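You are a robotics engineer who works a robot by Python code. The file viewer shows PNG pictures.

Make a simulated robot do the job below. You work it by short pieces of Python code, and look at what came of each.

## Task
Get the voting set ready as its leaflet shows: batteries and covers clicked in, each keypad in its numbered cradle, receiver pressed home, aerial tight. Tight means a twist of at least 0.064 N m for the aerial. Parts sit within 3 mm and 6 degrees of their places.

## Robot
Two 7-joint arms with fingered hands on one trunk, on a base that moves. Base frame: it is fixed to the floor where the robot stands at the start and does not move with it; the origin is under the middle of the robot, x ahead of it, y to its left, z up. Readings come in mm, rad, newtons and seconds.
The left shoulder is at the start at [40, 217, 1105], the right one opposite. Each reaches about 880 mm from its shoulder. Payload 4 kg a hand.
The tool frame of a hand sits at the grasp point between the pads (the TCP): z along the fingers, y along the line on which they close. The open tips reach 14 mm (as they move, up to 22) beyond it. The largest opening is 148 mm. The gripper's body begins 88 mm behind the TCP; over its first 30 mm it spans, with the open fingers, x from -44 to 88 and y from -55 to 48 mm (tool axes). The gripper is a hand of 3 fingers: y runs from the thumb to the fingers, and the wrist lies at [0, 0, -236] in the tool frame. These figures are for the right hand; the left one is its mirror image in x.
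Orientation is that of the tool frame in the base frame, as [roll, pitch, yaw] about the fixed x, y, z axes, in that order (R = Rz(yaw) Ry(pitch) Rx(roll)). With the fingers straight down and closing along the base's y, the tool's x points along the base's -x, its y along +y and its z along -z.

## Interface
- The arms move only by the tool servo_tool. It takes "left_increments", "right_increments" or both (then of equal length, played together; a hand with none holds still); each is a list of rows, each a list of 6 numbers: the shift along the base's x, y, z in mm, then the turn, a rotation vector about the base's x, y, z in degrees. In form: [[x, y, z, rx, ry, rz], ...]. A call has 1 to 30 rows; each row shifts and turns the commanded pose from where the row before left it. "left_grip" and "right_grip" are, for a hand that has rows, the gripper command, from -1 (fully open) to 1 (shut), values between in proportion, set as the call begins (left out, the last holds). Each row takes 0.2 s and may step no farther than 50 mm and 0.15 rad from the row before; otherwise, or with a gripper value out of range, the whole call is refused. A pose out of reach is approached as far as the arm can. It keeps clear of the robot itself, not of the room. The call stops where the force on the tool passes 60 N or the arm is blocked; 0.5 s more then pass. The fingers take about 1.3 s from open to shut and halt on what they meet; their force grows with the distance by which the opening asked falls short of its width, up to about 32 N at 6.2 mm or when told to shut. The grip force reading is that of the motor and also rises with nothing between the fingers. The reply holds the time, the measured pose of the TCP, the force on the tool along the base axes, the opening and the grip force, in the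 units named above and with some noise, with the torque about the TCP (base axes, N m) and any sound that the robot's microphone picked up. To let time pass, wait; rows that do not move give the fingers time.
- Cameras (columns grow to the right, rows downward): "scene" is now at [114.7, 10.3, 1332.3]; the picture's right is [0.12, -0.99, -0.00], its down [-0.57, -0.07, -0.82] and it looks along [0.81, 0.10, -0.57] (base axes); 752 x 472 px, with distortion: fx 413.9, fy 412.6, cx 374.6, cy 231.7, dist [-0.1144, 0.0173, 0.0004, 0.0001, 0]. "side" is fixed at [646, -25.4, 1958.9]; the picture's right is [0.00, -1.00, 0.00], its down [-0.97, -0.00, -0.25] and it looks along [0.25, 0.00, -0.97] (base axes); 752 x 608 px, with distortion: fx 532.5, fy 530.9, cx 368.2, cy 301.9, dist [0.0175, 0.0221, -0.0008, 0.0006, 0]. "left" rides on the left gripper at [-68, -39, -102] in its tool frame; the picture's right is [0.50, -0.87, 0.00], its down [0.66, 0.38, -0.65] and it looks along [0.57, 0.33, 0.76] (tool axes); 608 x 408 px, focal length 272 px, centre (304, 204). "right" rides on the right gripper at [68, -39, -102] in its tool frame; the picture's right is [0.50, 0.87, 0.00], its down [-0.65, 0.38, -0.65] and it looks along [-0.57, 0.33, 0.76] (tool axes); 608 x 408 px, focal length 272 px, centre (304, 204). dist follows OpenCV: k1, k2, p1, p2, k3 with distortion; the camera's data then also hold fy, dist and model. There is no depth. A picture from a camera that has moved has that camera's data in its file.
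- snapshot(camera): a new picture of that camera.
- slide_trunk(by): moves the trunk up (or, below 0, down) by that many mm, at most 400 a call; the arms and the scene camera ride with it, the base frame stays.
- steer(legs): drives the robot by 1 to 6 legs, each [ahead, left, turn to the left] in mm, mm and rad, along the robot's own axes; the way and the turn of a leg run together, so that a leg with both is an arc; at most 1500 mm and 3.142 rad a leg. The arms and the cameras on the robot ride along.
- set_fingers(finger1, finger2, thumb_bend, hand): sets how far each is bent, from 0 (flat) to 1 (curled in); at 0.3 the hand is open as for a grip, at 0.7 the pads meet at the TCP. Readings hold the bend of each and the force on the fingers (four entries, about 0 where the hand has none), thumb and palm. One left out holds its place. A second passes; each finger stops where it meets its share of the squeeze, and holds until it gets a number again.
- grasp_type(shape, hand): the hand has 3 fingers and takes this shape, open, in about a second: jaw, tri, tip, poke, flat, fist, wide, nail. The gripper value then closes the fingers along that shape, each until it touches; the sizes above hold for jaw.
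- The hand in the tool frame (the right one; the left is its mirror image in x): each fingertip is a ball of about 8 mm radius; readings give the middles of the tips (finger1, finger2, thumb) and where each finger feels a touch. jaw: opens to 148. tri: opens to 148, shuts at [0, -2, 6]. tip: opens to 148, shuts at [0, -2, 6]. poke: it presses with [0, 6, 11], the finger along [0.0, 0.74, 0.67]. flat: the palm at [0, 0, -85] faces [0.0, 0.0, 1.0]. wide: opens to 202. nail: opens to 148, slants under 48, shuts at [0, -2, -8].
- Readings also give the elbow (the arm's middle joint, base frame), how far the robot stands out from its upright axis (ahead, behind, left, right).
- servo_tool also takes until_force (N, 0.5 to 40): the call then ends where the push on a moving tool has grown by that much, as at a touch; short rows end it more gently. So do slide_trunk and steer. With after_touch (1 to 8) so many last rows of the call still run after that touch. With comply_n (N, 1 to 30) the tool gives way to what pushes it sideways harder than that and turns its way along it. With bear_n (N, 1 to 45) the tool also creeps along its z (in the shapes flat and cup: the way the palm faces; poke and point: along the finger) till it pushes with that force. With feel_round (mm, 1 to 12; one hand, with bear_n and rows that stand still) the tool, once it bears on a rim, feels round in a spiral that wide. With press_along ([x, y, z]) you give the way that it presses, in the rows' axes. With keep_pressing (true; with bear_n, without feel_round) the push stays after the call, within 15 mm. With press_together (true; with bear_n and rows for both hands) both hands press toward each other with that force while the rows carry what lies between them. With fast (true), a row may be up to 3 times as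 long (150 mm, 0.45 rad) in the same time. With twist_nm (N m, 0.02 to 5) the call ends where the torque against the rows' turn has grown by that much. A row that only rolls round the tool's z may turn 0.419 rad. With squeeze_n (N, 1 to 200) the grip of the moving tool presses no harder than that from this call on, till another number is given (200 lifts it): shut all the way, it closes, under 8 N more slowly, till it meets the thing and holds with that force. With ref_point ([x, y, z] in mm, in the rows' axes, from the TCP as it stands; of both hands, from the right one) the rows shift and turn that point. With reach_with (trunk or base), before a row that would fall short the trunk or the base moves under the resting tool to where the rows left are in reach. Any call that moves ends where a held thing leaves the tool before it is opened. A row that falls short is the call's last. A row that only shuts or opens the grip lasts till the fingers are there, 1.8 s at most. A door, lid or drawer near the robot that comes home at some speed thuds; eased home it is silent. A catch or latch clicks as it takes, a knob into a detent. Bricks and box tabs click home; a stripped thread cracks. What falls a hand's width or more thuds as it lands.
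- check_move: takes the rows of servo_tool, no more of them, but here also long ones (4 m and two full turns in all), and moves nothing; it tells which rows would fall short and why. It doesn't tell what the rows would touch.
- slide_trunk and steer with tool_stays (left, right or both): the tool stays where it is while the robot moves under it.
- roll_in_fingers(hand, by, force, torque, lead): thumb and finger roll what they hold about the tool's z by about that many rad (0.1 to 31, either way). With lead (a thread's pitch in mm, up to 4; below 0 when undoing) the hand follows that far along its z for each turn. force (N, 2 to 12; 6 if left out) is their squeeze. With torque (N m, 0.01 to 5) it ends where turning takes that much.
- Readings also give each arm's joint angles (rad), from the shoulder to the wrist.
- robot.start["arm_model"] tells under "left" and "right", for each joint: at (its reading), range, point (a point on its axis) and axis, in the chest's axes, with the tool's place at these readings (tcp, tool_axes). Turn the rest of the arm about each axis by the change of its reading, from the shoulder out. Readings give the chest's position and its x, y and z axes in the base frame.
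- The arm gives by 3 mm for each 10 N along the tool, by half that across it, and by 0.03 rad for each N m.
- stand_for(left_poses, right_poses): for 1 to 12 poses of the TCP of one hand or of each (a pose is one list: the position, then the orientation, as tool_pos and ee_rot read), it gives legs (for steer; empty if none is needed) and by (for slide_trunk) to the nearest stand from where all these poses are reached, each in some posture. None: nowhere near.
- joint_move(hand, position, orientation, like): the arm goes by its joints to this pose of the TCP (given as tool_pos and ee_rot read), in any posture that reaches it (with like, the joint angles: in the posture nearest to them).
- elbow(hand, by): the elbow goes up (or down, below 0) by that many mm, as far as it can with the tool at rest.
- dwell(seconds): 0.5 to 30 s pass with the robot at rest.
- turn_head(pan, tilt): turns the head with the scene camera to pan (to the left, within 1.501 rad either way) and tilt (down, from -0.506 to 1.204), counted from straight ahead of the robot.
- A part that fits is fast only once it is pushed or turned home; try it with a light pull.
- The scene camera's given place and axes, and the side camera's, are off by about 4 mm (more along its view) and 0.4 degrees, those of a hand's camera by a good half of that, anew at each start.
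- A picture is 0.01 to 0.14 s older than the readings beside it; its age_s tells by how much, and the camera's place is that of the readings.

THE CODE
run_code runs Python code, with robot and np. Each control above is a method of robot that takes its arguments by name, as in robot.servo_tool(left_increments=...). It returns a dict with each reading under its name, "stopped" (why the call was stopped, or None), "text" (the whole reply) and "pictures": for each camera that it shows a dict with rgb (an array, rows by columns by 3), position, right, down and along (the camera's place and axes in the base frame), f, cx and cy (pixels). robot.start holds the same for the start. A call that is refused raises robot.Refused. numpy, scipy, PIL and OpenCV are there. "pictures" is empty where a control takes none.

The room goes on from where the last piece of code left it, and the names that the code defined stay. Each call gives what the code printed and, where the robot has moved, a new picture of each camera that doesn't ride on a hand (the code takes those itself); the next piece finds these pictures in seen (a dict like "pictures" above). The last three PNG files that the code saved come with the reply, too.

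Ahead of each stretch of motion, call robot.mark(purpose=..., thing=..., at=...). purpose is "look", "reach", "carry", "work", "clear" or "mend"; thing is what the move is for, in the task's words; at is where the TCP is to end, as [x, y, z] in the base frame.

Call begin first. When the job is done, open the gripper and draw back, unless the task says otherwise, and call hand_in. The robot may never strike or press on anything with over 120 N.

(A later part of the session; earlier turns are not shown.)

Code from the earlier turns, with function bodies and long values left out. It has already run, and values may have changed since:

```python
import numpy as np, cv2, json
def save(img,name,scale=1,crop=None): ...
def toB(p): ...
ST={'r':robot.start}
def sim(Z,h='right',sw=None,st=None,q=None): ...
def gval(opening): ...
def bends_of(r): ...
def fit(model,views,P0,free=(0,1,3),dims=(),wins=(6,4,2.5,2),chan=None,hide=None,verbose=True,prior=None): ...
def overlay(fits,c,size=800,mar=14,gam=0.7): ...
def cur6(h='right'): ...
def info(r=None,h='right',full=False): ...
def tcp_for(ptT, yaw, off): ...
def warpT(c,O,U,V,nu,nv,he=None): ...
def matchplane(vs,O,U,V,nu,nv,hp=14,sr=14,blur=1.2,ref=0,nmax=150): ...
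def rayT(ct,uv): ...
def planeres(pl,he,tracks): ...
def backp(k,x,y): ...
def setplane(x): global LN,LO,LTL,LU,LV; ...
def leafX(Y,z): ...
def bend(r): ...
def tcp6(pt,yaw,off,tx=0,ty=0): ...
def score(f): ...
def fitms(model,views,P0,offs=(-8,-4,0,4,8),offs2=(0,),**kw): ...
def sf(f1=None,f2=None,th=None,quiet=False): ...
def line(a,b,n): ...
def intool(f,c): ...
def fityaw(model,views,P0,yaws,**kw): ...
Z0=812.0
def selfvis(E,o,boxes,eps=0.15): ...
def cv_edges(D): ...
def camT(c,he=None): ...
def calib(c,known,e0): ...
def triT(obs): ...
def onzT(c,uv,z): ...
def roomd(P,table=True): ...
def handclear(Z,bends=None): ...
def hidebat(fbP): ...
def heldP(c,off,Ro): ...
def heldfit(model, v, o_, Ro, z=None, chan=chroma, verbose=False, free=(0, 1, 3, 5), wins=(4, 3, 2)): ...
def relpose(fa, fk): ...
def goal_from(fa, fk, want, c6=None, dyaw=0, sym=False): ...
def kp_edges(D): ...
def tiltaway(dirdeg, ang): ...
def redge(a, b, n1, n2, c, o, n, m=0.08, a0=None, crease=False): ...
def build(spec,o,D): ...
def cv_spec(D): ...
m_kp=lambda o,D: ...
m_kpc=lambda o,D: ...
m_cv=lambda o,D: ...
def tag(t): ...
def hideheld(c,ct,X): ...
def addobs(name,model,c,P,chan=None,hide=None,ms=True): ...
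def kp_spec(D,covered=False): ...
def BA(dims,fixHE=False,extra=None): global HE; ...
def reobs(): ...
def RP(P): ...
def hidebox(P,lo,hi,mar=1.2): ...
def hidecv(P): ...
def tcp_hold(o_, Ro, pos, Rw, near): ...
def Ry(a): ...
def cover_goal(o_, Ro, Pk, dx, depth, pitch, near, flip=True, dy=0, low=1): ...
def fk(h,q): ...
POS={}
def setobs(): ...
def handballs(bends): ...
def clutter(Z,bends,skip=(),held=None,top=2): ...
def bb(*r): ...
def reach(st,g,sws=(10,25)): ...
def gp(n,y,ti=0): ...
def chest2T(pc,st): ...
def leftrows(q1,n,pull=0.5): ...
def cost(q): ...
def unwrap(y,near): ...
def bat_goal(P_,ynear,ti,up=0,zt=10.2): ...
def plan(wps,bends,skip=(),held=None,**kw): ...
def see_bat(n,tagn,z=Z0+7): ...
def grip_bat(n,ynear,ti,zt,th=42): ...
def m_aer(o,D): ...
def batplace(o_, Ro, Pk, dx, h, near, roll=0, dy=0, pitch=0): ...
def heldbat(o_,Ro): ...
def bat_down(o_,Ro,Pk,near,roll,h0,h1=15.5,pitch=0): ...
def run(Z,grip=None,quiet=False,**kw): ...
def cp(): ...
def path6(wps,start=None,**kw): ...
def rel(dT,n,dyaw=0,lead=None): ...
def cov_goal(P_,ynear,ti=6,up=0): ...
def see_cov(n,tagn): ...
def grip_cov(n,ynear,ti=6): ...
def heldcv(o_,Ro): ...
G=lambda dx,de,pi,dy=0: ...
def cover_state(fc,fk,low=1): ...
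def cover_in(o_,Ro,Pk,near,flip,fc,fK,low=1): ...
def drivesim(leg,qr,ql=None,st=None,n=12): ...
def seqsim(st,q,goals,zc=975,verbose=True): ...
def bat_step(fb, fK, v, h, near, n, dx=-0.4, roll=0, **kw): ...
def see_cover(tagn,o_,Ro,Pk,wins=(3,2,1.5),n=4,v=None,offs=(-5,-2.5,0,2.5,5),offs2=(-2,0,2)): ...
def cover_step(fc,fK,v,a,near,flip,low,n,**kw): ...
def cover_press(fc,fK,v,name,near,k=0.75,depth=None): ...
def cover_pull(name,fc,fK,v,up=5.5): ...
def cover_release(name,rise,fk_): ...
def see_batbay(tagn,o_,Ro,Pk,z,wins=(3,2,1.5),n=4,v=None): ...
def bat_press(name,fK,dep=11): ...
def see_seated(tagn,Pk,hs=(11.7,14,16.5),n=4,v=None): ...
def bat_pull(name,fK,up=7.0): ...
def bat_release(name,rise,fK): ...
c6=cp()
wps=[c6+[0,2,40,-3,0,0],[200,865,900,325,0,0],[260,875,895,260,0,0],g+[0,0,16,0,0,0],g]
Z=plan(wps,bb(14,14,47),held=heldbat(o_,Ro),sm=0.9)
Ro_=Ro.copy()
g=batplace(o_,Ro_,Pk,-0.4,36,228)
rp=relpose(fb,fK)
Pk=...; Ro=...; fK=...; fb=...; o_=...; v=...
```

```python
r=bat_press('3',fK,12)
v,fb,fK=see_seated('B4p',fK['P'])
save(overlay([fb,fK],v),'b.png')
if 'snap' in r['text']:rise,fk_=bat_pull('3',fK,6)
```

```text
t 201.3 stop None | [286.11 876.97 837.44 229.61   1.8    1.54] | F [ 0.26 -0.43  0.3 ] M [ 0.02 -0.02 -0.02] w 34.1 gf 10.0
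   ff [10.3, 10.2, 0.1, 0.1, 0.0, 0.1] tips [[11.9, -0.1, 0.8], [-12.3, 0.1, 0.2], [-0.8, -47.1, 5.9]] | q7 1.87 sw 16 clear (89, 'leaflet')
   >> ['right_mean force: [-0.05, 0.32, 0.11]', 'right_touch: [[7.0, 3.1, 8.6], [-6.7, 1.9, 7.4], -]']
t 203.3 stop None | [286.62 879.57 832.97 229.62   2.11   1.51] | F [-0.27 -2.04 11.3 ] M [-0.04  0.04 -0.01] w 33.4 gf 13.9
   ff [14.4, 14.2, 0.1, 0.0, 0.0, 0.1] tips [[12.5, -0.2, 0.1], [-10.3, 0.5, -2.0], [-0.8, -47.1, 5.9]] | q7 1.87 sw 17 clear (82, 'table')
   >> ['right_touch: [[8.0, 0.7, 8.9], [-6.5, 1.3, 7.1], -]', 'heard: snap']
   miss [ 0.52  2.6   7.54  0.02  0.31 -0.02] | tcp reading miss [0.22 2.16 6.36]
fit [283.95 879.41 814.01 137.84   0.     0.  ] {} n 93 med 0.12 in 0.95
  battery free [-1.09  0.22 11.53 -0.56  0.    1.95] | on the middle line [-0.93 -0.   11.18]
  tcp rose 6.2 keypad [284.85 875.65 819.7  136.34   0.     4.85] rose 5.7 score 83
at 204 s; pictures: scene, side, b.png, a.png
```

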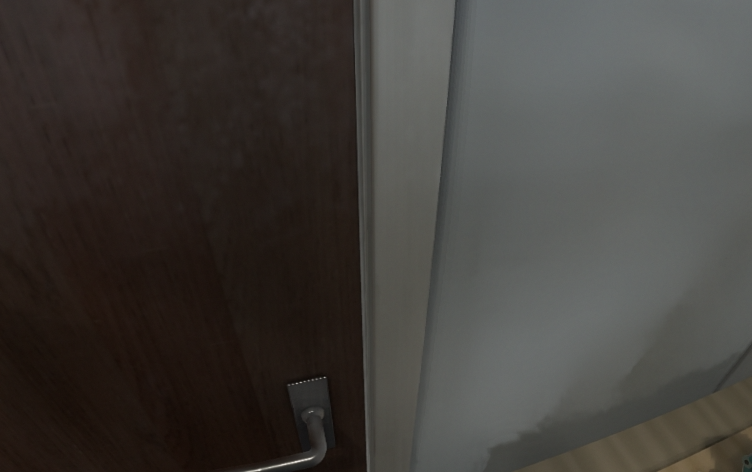

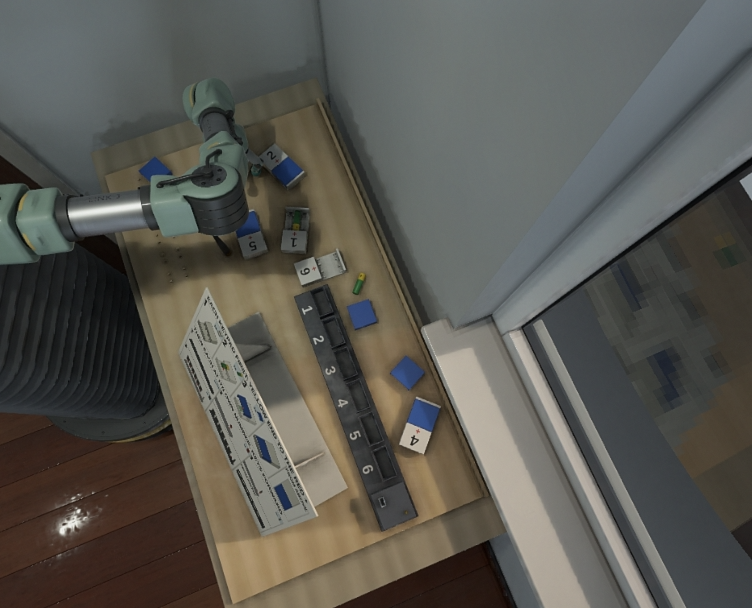

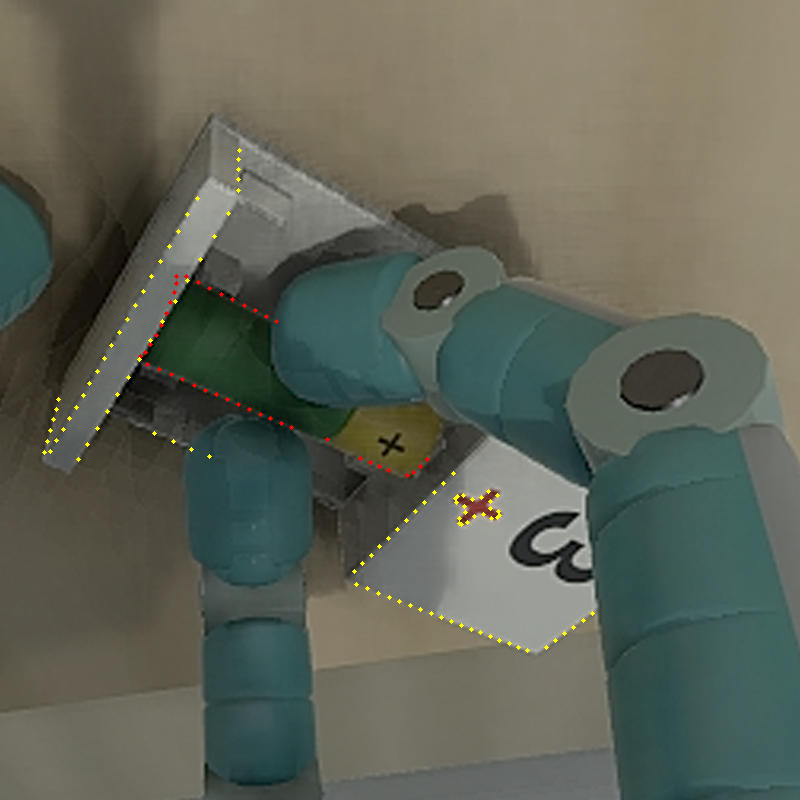

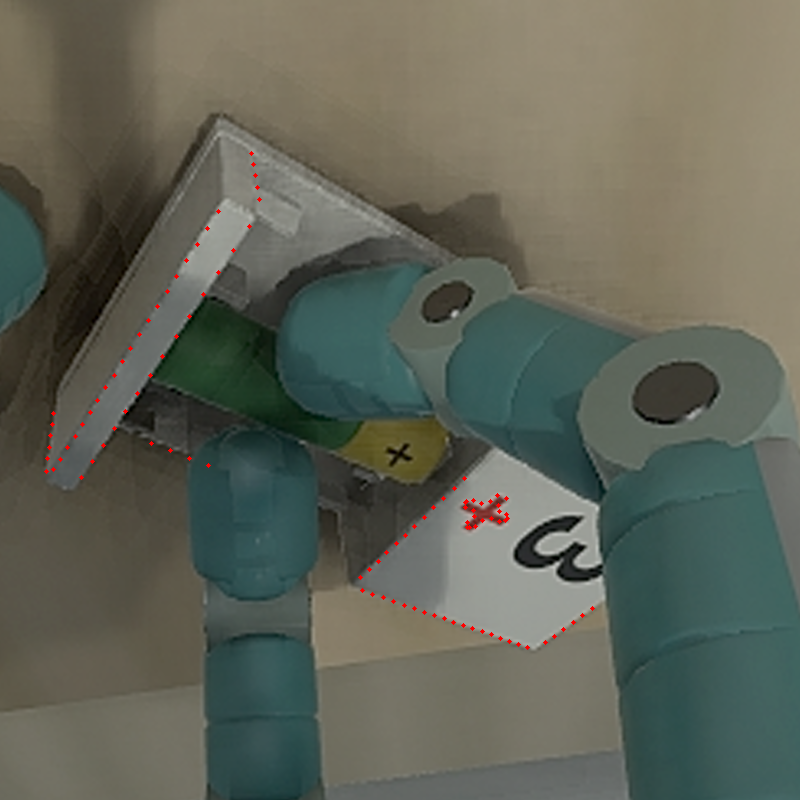

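```python
bat_release('3',rise+0.3,fK)
c6=cp();g=cov_goal(POS['C5'],296,4,30);print(g)
Z1=np.array([c6,c6+[0,0,6,0,0,0],c6+[0,0,20,0,0,0],c6+[-1,0,35,1,0,0]])
wps=[[205,915,885,262,2,-1],g+[0,0,12,0,0,0],g]
Z=path6(wps,start=Z1[-1],sm=0.8);sim(np.vstack([Z1,Z[1:]]));cl=clutter(Z,bb(46,46,47),(),None,4);print(len(Z),cl,clutter([cov_goal(POS['C5'],296,4)],bb(46,46,46),('C5',),None,3))
if cl[0][1]>5:
    run(Z1,quiet=True)
    robot.mark(purpose='reach',thing='cover for keypad 3',at=toB(cov_goal(POS['C5'],296,4)[:3]).tolist())
    run(path6(wps,sm=0.8),grip=gval(76),squeeze_n=32)
    v,f=see_cov('C5','C5a')
    save(overlay(f,v,600),'a.png');save(v['rgb'],'b.png',1.5)
```

```text
t 206.4 stop None | [286.98 878.15 836.09 229.69   1.84   1.59] | F [-0.07 -0.19 -0.5 ] M [-0.01  0.01 -0.03] w 44.5 gf 0.0
   ff [0.1, 0.0, 0.1, 0.0, 0.0, 0.1] tips [[17.2, 9.9, 6.0], [-16.7, 9.3, 6.2], [-0.8, -47.1, 5.9]] | q7 1.87 sw 16 clear (85, 'table')
   >> ['right_mean force: [-0.19, 0.15, -0.03]']
fit [282.62 880.25 814.65 136.62   0.     0.  ] {} n 102 med 0.13 in 0.99
  battery free [-0.67 -0.28 10.95 -0.05  0.    1.65] | on the middle line [-0.89  0.   11.43]
[123.45 942.95 860.81 295.81   1.74  -3.6 ]
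  sim sw=None: rows 14 maxerr 0.0 minclear 70 farwall @row 13; end q [ 1.27  1.16 -1.67  2.21 -2.45  1.64  1.34] sw 9 q7 range 1.34..1.86
12 [('C5', 17.9, 11, 35), ('K3', 21.3, 2, 53), ('K2', 29.3, 0, 53), ('receiver', 64.6, 2, 11)] [('K3', 58.7, 0, 49), ('farwall', 73.1, 0, 57), ('receiver', 105.0, 0, 64)]
t 210.1 stop None | [121.01 943.17 860.09 295.46   1.67  -3.59] | F [-0.26 -0.65  0.5 ] M [ 0.    0.03 -0.03] w 75.8 gf 0.1
   ff [0.0, 0.0, 0.0, 0.0, 0.1, 0.1] tips [[39.6, 23.1, 5.7], [-38.8, 21.9, 5.8], [-0.8, -45.3, 6.2]] | q7 1.36 sw 8 clear (74, 'farwall')
   miss [-2.44  0.22 -0.72 -0.35 -0.07  0.01] | tcp reading miss [-0.79  1.19 -0.41]
fit [105.57 933.89 812.    26.05   0.     0.  ] {} n 68 med 0.18 in 0.93
   free [105.91 933.82 812.55  26.02   0.31  -0.37] in tool [ 1.71 21.21 46.74] score 63
at 210 s; pictures: scene, side, a.png, b.png
```

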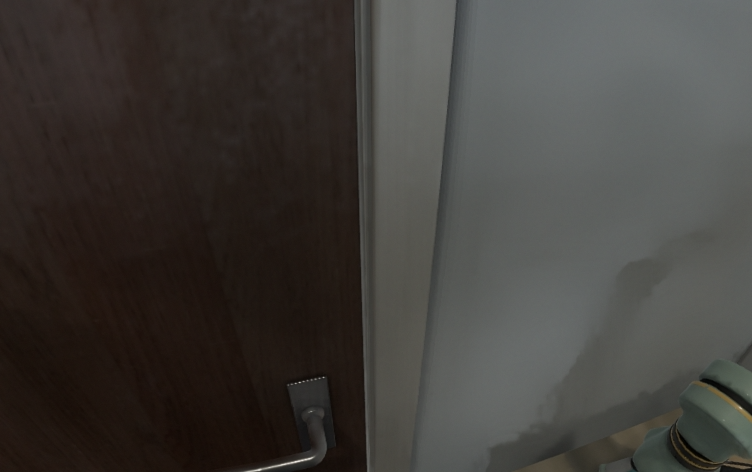

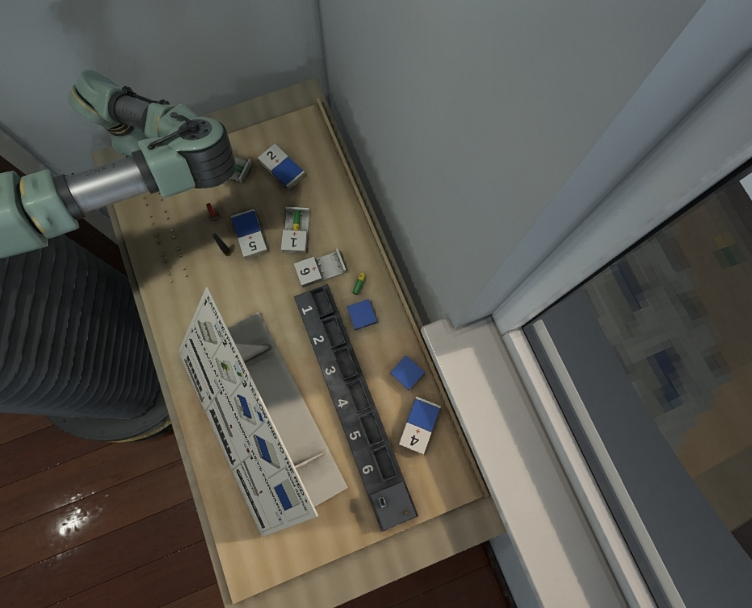

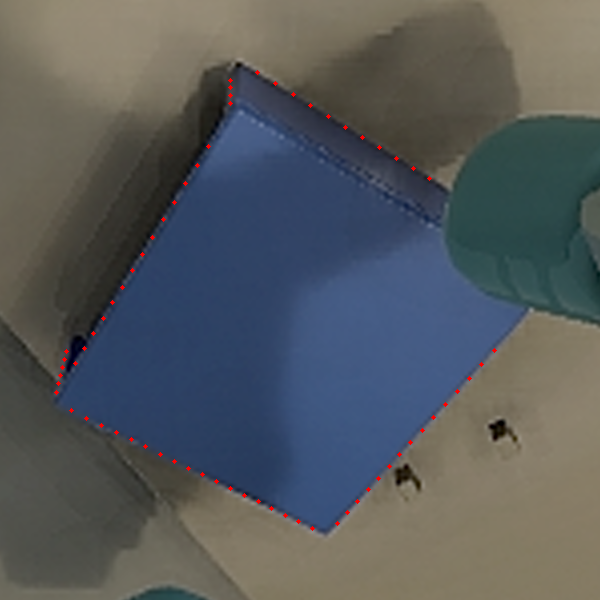

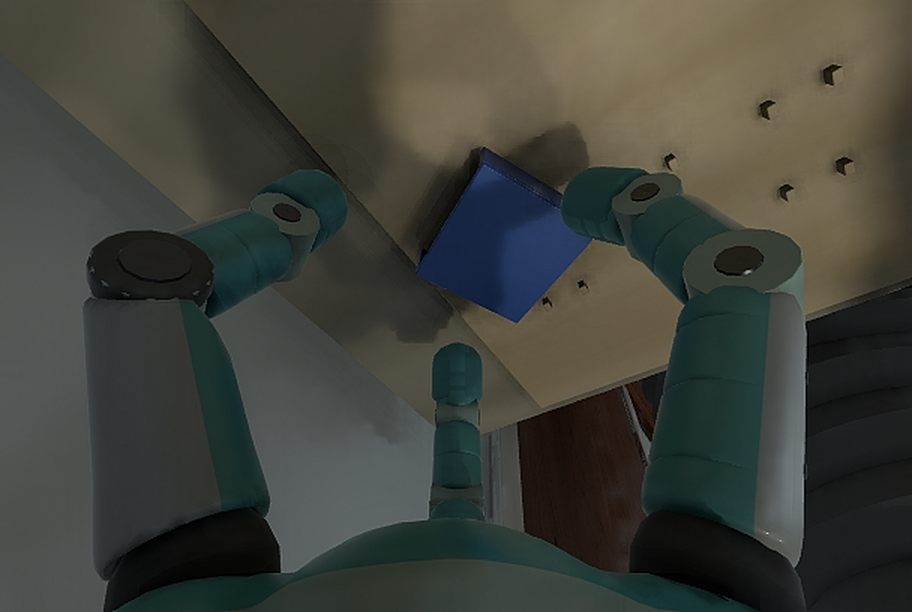

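```python
v,fc=grip_cov('C5',296,3)
save(overlay(fc,v,600),'a.png')
o_,Ro=intool(fc,v);POS.pop('C5');setobs();Pk=POS['K3'].copy();flip=bool(Ro[1,0]<0);print('flip',flip)
g=cover_goal(o_,Ro,Pk,-2.5,-9,6,228,flip,0,1);print(g)
c6=cp();wps=[c6+[0,0,42,0,0,0],[205,915,888,262,3,1],g+[0,0,12,0,0,0],g]
Z=plan(wps,bends_of(ST['r']),held=heldcv(o_,Ro),sm=0.8);print(len(Z))
print(clutter([cover_goal(o_,Ro,Pk,1.4,17,0,228,flip,0,1)],bb(43,43,46),('K3',),None,3))
```

```text
t 211.7 stop None | [121.93 942.65 829.64 296.02   1.35  -2.76] | F [ 0.08 -0.89  0.  ] M [0.04 0.   0.02] w 75.8 gf 0.0
   ff [0.1, 0.1, 0.0, 0.0, 0.0, 0.0] tips [[39.6, 23.1, 5.7], [-38.8, 21.9, 5.8], [-0.8, -45.3, 6.2]] | q7 1.36 sw 10 clear (74, 'farwall')
   miss [-0.4   0.56 -0.85 -0.03  0.03 -0.07] | tcp reading miss [0.88 0.44 1.51]
fit [106.3  933.64 812.    26.65   0.     0.  ] {} n 68 med 0.25 in 0.93
   free [105.92 933.94 811.38  26.2    0.29  -0.28] in tool [ 1.23 18.92 16.65] score 65
t 212.7 stop None | [122.99 941.82 828.75 296.01   1.23  -2.76] | F [ 0.59  0.95 -0.5 ] M [0.04 0.04 0.  ] w 52.2 gf 10.7
   ff [10.6, 10.5, 0.0, 0.0, 0.1, 0.0] tips [[31.3, 12.9, 7.4], [-32.8, 13.1, 6.9], [-0.8, -45.3, 6.2]] | q7 1.36 sw 10 clear (74, 'farwall')
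   >> ['right_mean force: [0.03, -0.01, 0.34]', 'right_touch: [[27.2, 12.9, 7.0], [-26.9, 12.7, 7.3], -]']
fit [113.25 936.49 811.57  25.79  -0.17  -0.37] {} n 65 med 0.05 in 0.95
   held [ 0.5  11.99 16.57] [[ 0.   -1.   -0.  ]
 [-1.   -0.   -0.05]
 [ 0.05  0.   -1.  ]]
flip True
[291.16 872.89 863.84 226.84  -5.88  -6.34]
  sim sw=None: rows 13 maxerr 0.0 minclear 70 farwall @row 0; end q [ 1.2   1.38 -1.55  1.85 -2.33  1.65  1.95] sw 12 q7 range 1.34..1.95
  clutter [('K3', 8.4, 12, 70), ('K2', 25.3, 12, 82), ('receiver', 69.8, 9, 11)]
  check: every row is in reach
14
[('K2', 17.8, 0, 51), ('receiver', 66.5, 0, 5), ('K5', 75.9, 0, 49)]
at 213 s; pictures: scene, side, a.png
```

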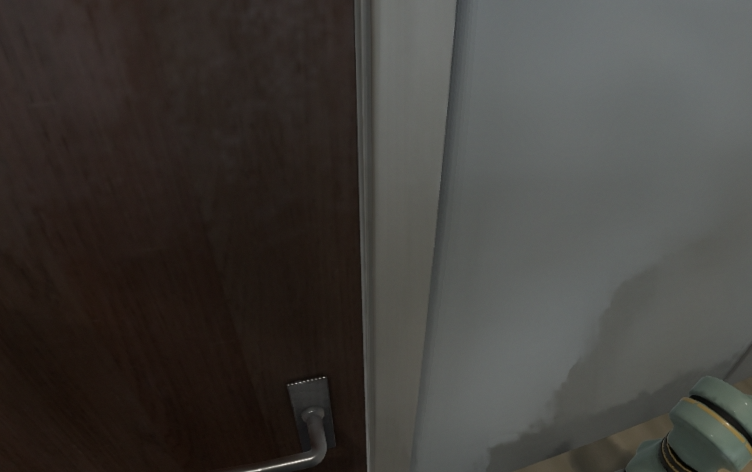

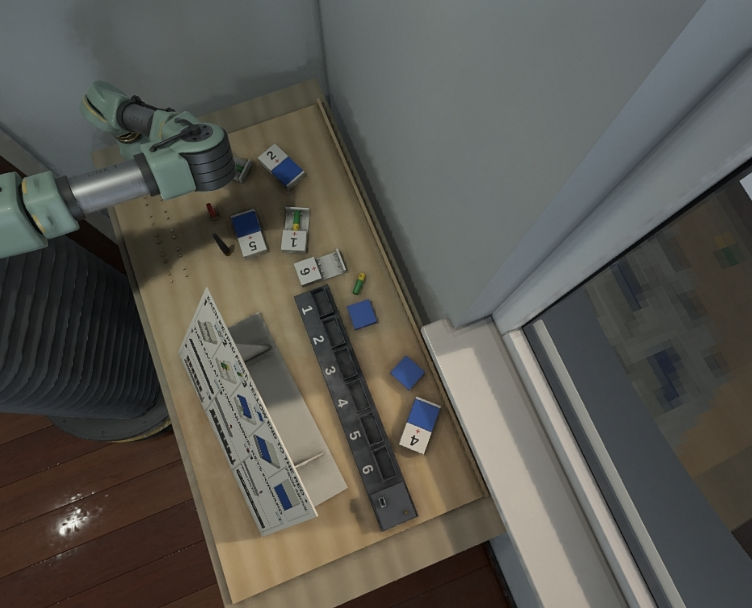

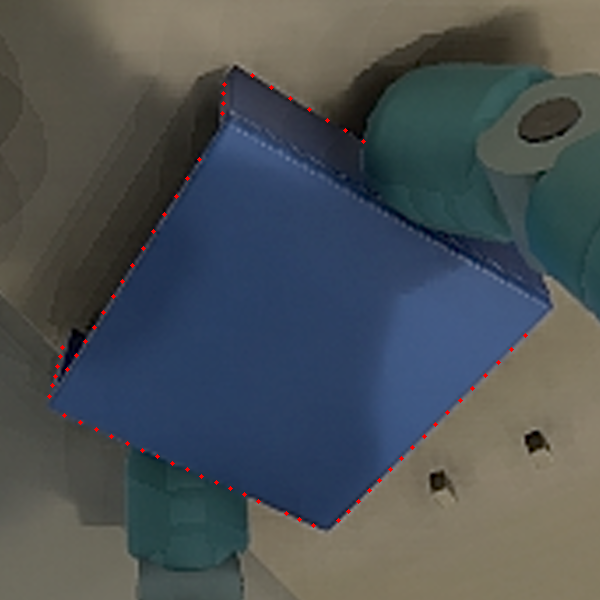

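```python
wps=[c6+[0,0,42,0,0,0],[205,915,888,262,-2,-4],g+[0,0,12,0,0,0],g]
robot.mark(purpose='carry',thing='cover for keypad 3',at=toB(cover_goal(o_,Ro,Pk,1.4,8,0,228,flip,0,1)[:3]).tolist())
run(path6(wps,sm=0.8))
v,fc,fK=see_cover('C5h',o_,Ro,Pk)
print(np.round(cover_state(fc,fK,1),2))
save(overlay([fc,fK],v),'a.png')
```

```text
t 215.5 stop None | [292.83 870.86 863.37 226.89  -5.89  -6.31] | F [-0.48 -0.67  0.2 ] M [ 0.02 -0.03 -0.02] w 52.3 gf 11.0
   ff [10.7, 10.7, 0.0, 0.0, 0.1, 0.1] tips [[31.3, 12.9, 7.4], [-32.8, 13.1, 6.9], [-0.8, -45.3, 6.2]] | q7 1.95 sw 12 clear (96, 'leaflet')
   >> ['right_touch: [[27.5, 12.6, 6.9], [-26.7, 13.4, 7.1], -]']
   miss [ 1.67 -2.03 -0.47  0.06 -0.01  0.03] | tcp reading miss [ 1.84 -2.73 -0.84]
fit [285.76 876.79 844.81 -42.93   0.12  -8.72] {} n 64 med 0.08 in 0.89
fit [282.96 878.71 813.08 136.37   0.     0.  ] {} n 55 med 0.15 in 0.78
  cover in keypad: centre [-3.35 -0.54 31.73] roll/pitch/yaw [-0.12  8.72  0.7 ] | in tool [ 0.51 11.9  16.97] score 43
[-4.09 -5.89  8.72 -0.23 -0.12  0.7 ]
at 215 s; pictures: scene, side, a.png
```

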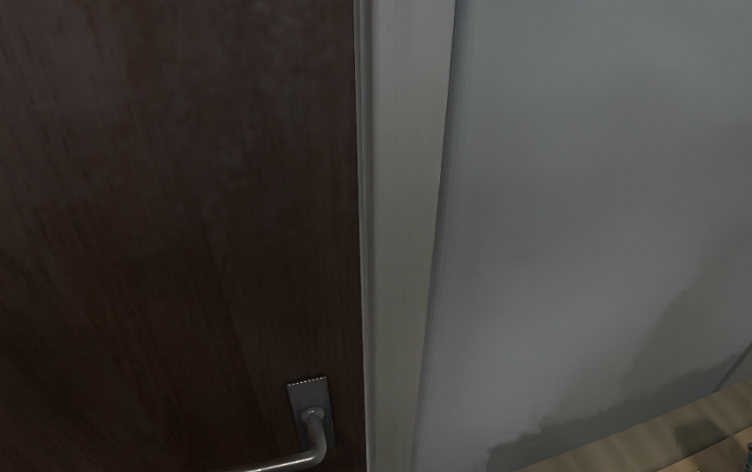

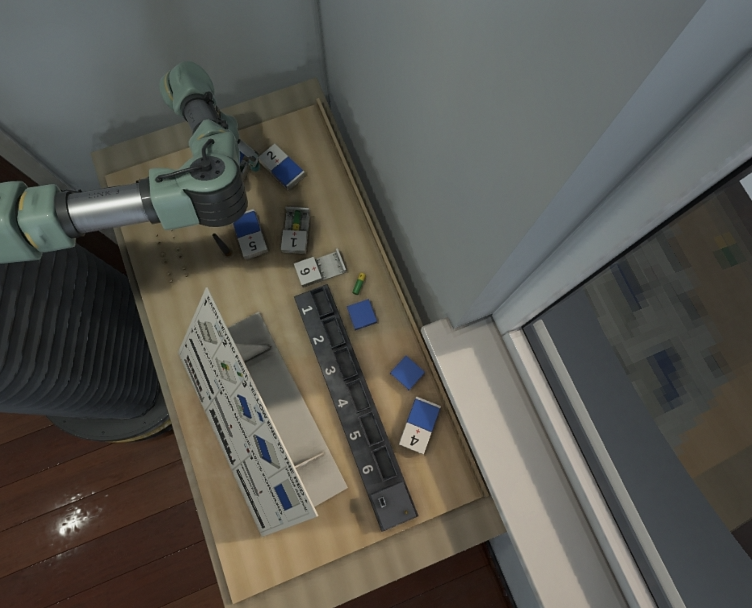

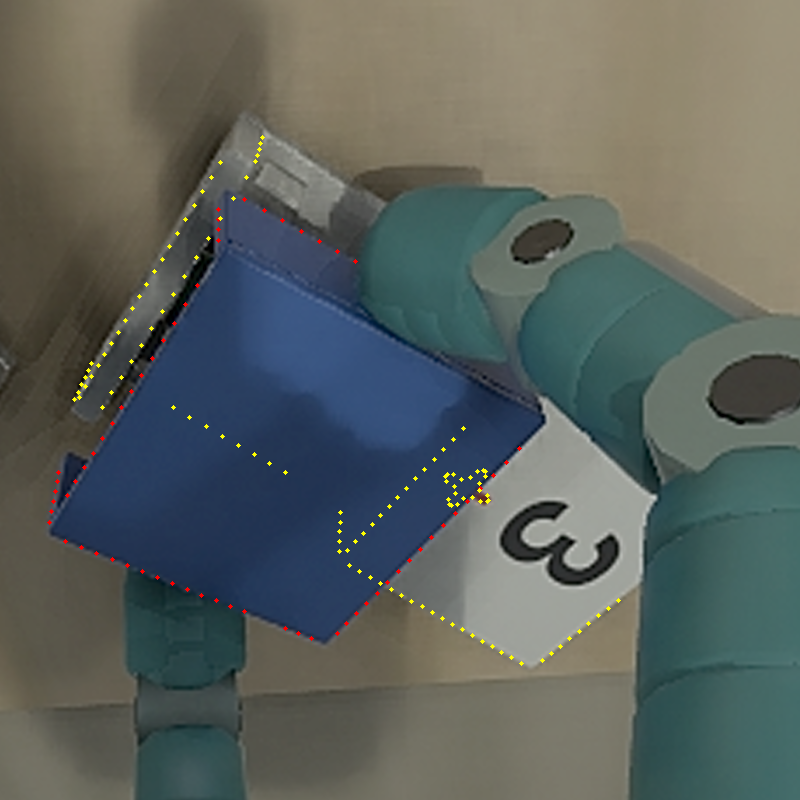

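```python
o_,Ro=intool(fc,v);Pk=fK['P'].copy();Pk[2]=Z0
cover_step(fc,fK,v,(-3.8,1.5,6),228,flip,1,4,until_force=4)
v,fc,fK=see_cover('C5d',o_,Ro,Pk)
print(np.round(cover_state(fc,fK,1),2))
save(overlay([fc,fK],v),'a.png')
```

```text
t 216.7 stop None | [290.35 871.31 853.28 225.94  -3.84  -3.94] | F [ 0.13  0.06 -0.5 ] M [-0.02  0.02 -0.04] w 52.3 gf 10.4
   ff [10.8, 10.7, 0.0, 0.1, 0.1, 0.0] tips [[31.3, 12.9, 7.4], [-32.8, 13.1, 6.9], [-0.8, -45.3, 6.2]] | q7 1.96 sw 13 clear (92, 'leaflet')
   >> ['right_touch: [[27.7, 12.6, 6.8], [-27.0, 13.2, 7.8], -]']
   miss [-2.59  1.4  -1.06 -0.25  0.34  0.25] | tcp reading miss [-1.52  0.34  0.27]
fit [282.67 877.95 835.34 -43.95   0.01  -5.75] {} n 64 med 0.06 in 0.94
fit [281.82 879.33 812.37 136.34   0.     0.  ] {} n 57 med 0.1 in 0.95
  cover in keypad: centre [-1.57  0.41 22.97] roll/pitch/yaw [-0.01  5.75 -0.29] | in tool [ 0.56 11.81 16.88] score 52
[-2.14  1.57  5.75  0.28 -0.01 -0.29]
at 217 s; pictures: scene, side, a.png
```

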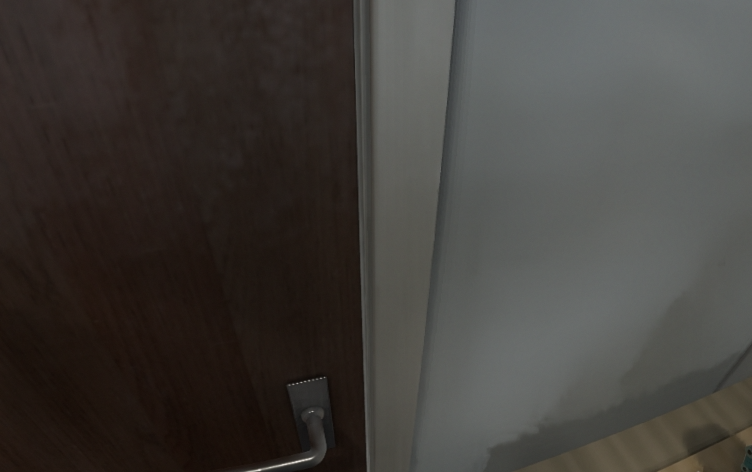

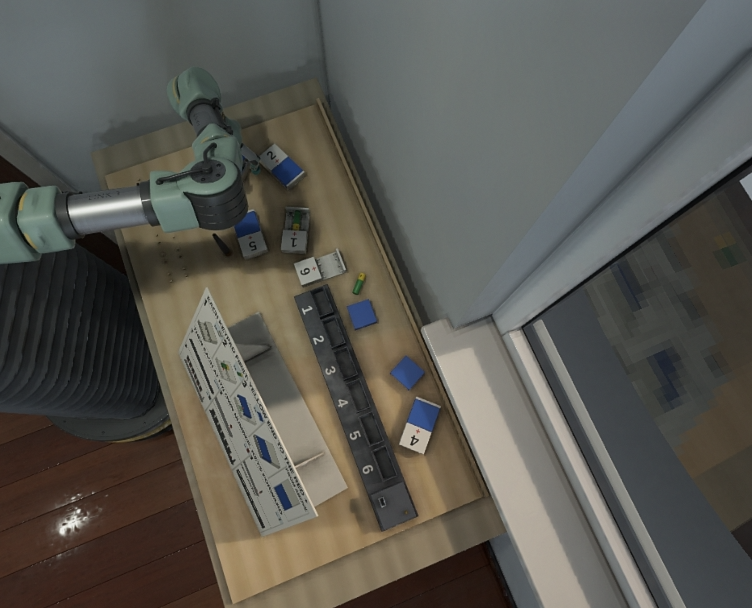

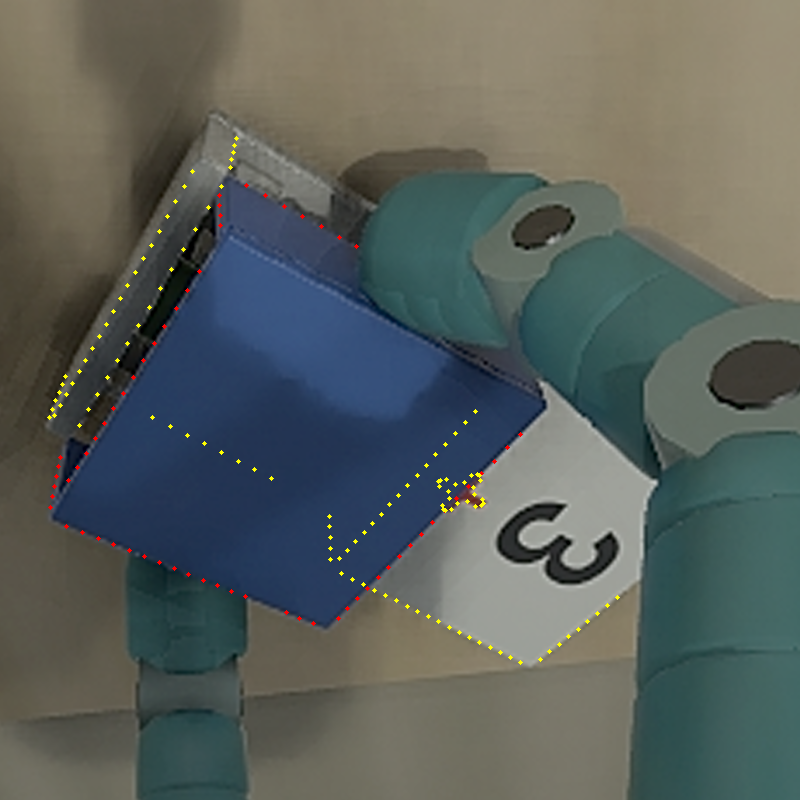

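```python
o_,Ro=intool(fc,v);Pk=fK['P'].copy();Pk[2]=Z0
r=cover_in(o_,Ro,Pk,228,flip,fc,fK,1)
v,fc,fK=see_cover('C5i',o_,Ro,Pk,offs=(-3,0,3),offs2=(0,))
s=cover_state(fc,fK,1);print(np.round(s,2));save(overlay([fc,fK],v),'b.png')
if not r['stopped'] and s[1]>5 and abs(s[2])<2 and abs(s[3])<1.8:
    o_,Ro=intool(fc,v);Pk=fK['P'].copy();Pk[2]=Z0
    r=cover_press(fc,fK,v,'3',228)
    v,fc,fK=see_cover('C5p',o_,Ro,Pk,offs=(-2,0,2),offs2=(0,))
    save(overlay([fc,fK],v),'a.png')
```

```text
state [-2.14  1.57  5.75  0.28 -0.01 -0.29]
t 218.8 stop None | [289.59 871.45 844.29 226.11  -0.25   0.25] | F [ 0.56 -0.22 -0.5 ] M [ 0.04  0.01 -0.01] w 52.3 gf 10.0
   ff [10.7, 10.7, 0.0, 0.0, 0.0, 0.2] tips [[31.3, 12.9, 7.4], [-32.8, 13.1, 6.9], [-0.8, -45.3, 6.2]] | q7 1.92 sw 15 clear (87, 'leaflet')
   >> ['right_touch: [[27.1, 12.8, 7.5], [-26.9, 13.5, 6.8], -]']
   miss [ 0.13 -1.34  1.46 -0.12 -0.39  0.04] | tcp reading miss [-1.11 -1.88  0.67]
fit [280.61 879.33 827.27 -43.97  -0.23  -0.2 ] {} n 64 med 0.07 in 0.92
fit [281.11 880.47 813.36 136.5    0.     0.  ] {} n 65 med 0.13 in 0.85
  cover in keypad: centre [-0.42  1.17 13.92] roll/pitch/yaw [ 0.23  0.2  -0.47] | in tool [ 0.45 11.93 17.02] score 53
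[-0.87  8.17  0.2   0.96  0.23 -0.47]
t 221.3 stop None | [291.66 873.41 833.   226.05   0.21   0.23] | F [ 0.95 -0.05 10.3 ] M [ 0.1   0.09 -0.02] w 51.9 gf 12.6
   ff [12.2, 12.5, 0.0, 0.1, 0.0, 0.0] tips [[31.9, 12.0, 7.2], [-32.8, 13.1, 6.9], [-0.8, -45.3, 6.2]] | q7 1.93 sw 16 clear (84, 'table')
   >> ['right_touch: [[26.3, 11.7, 6.9], [-26.9, 13.2, 6.6], -]', 'heard: snap']
   miss [ 1.47  1.32  5.13 -0.06  0.46 -0.01] | tcp reading miss [1.84 1.35 4.83]
fit [282.83 880.99 817.65 -43.32  -0.01   0.22] {} n 61 med 0.09 in 0.97
fit [282.99 881.03 813.   137.27   0.     0.  ] {} n 75 med 0.11 in 0.99
  cover in keypad: centre [0.09 0.14 4.65] roll/pitch/yaw [ 0.01 -0.22 -0.59] | in tool [ 0.68 11.53 15.42] score 72
at 221 s; pictures: scene, side, b.png, a.png
```

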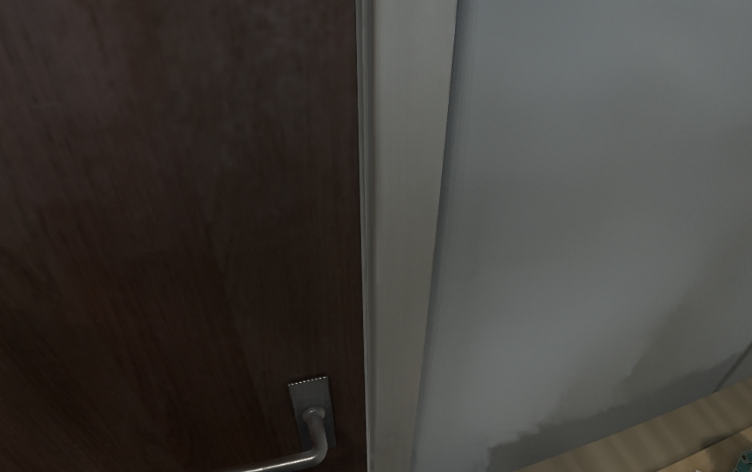

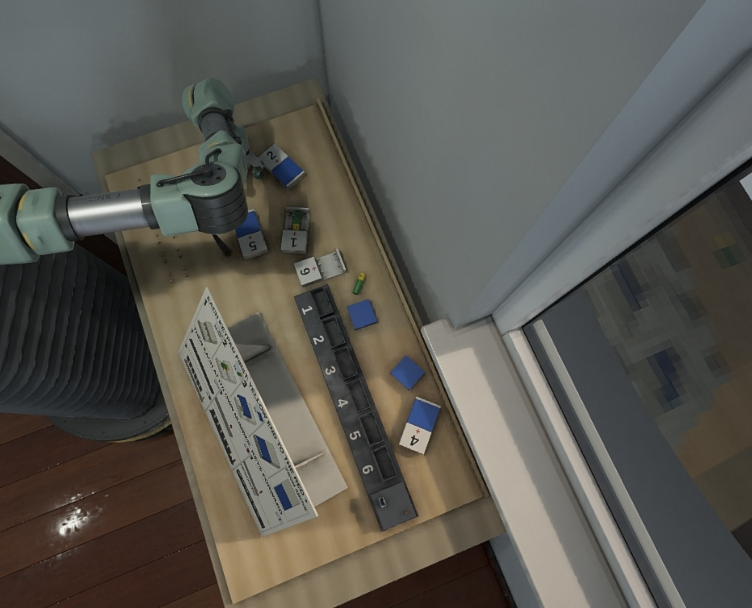

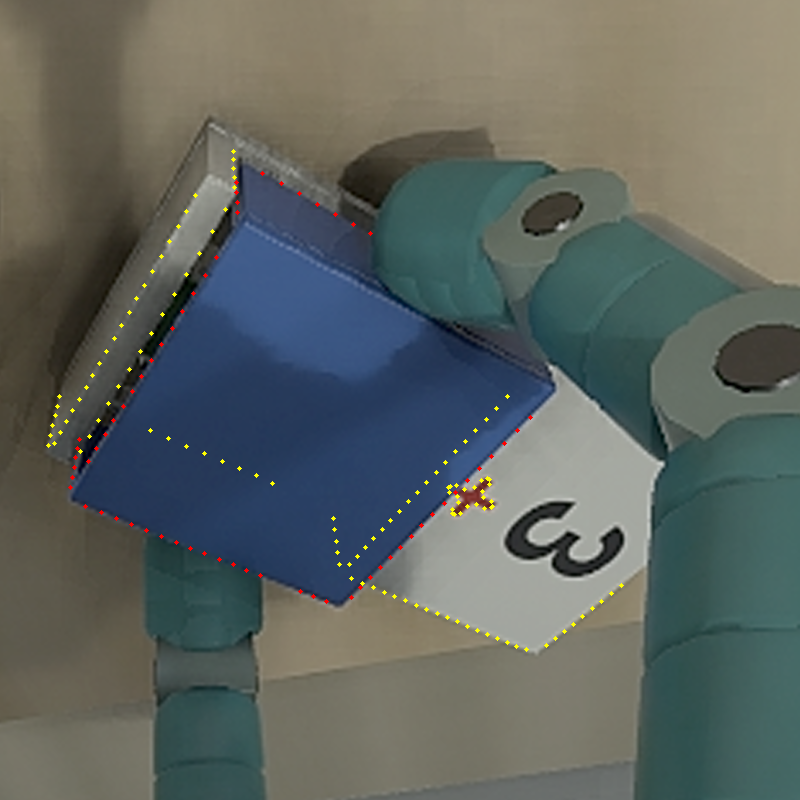

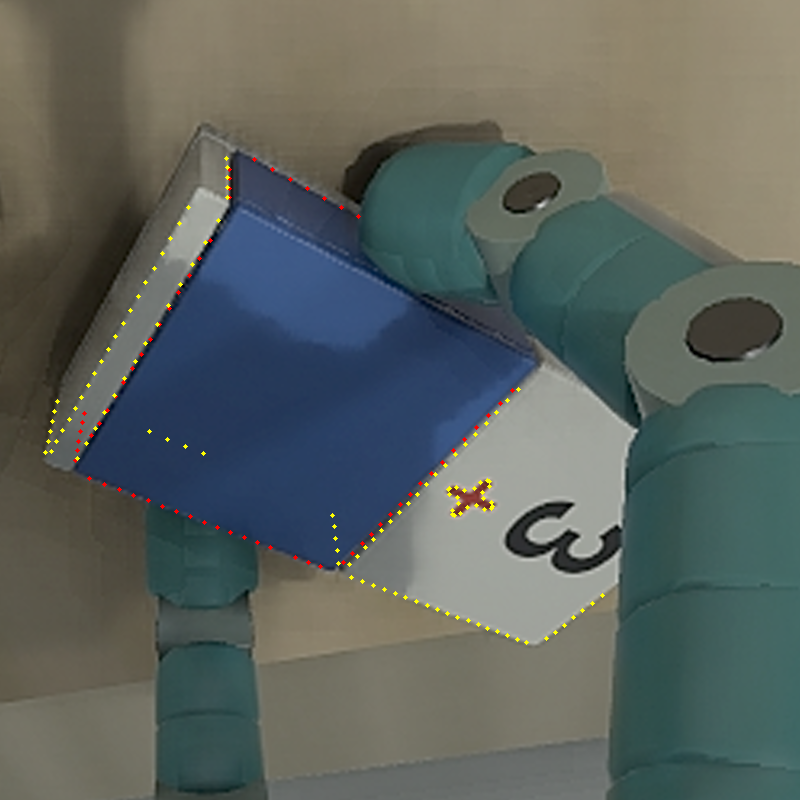

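```python
d,rise,fk_=cover_pull('3',fc,fK,v,6.5)
```

```text
fit [282.93 880.44 817.68 137.04   0.62   3.17] {} n 97 med 0.08 in 0.96
  cover in keypad [ 0.3  -0.33  4.45] keypad rose 4.7 tcp rose 6.2
at 222 s; pictures: scene, side, a.png
```

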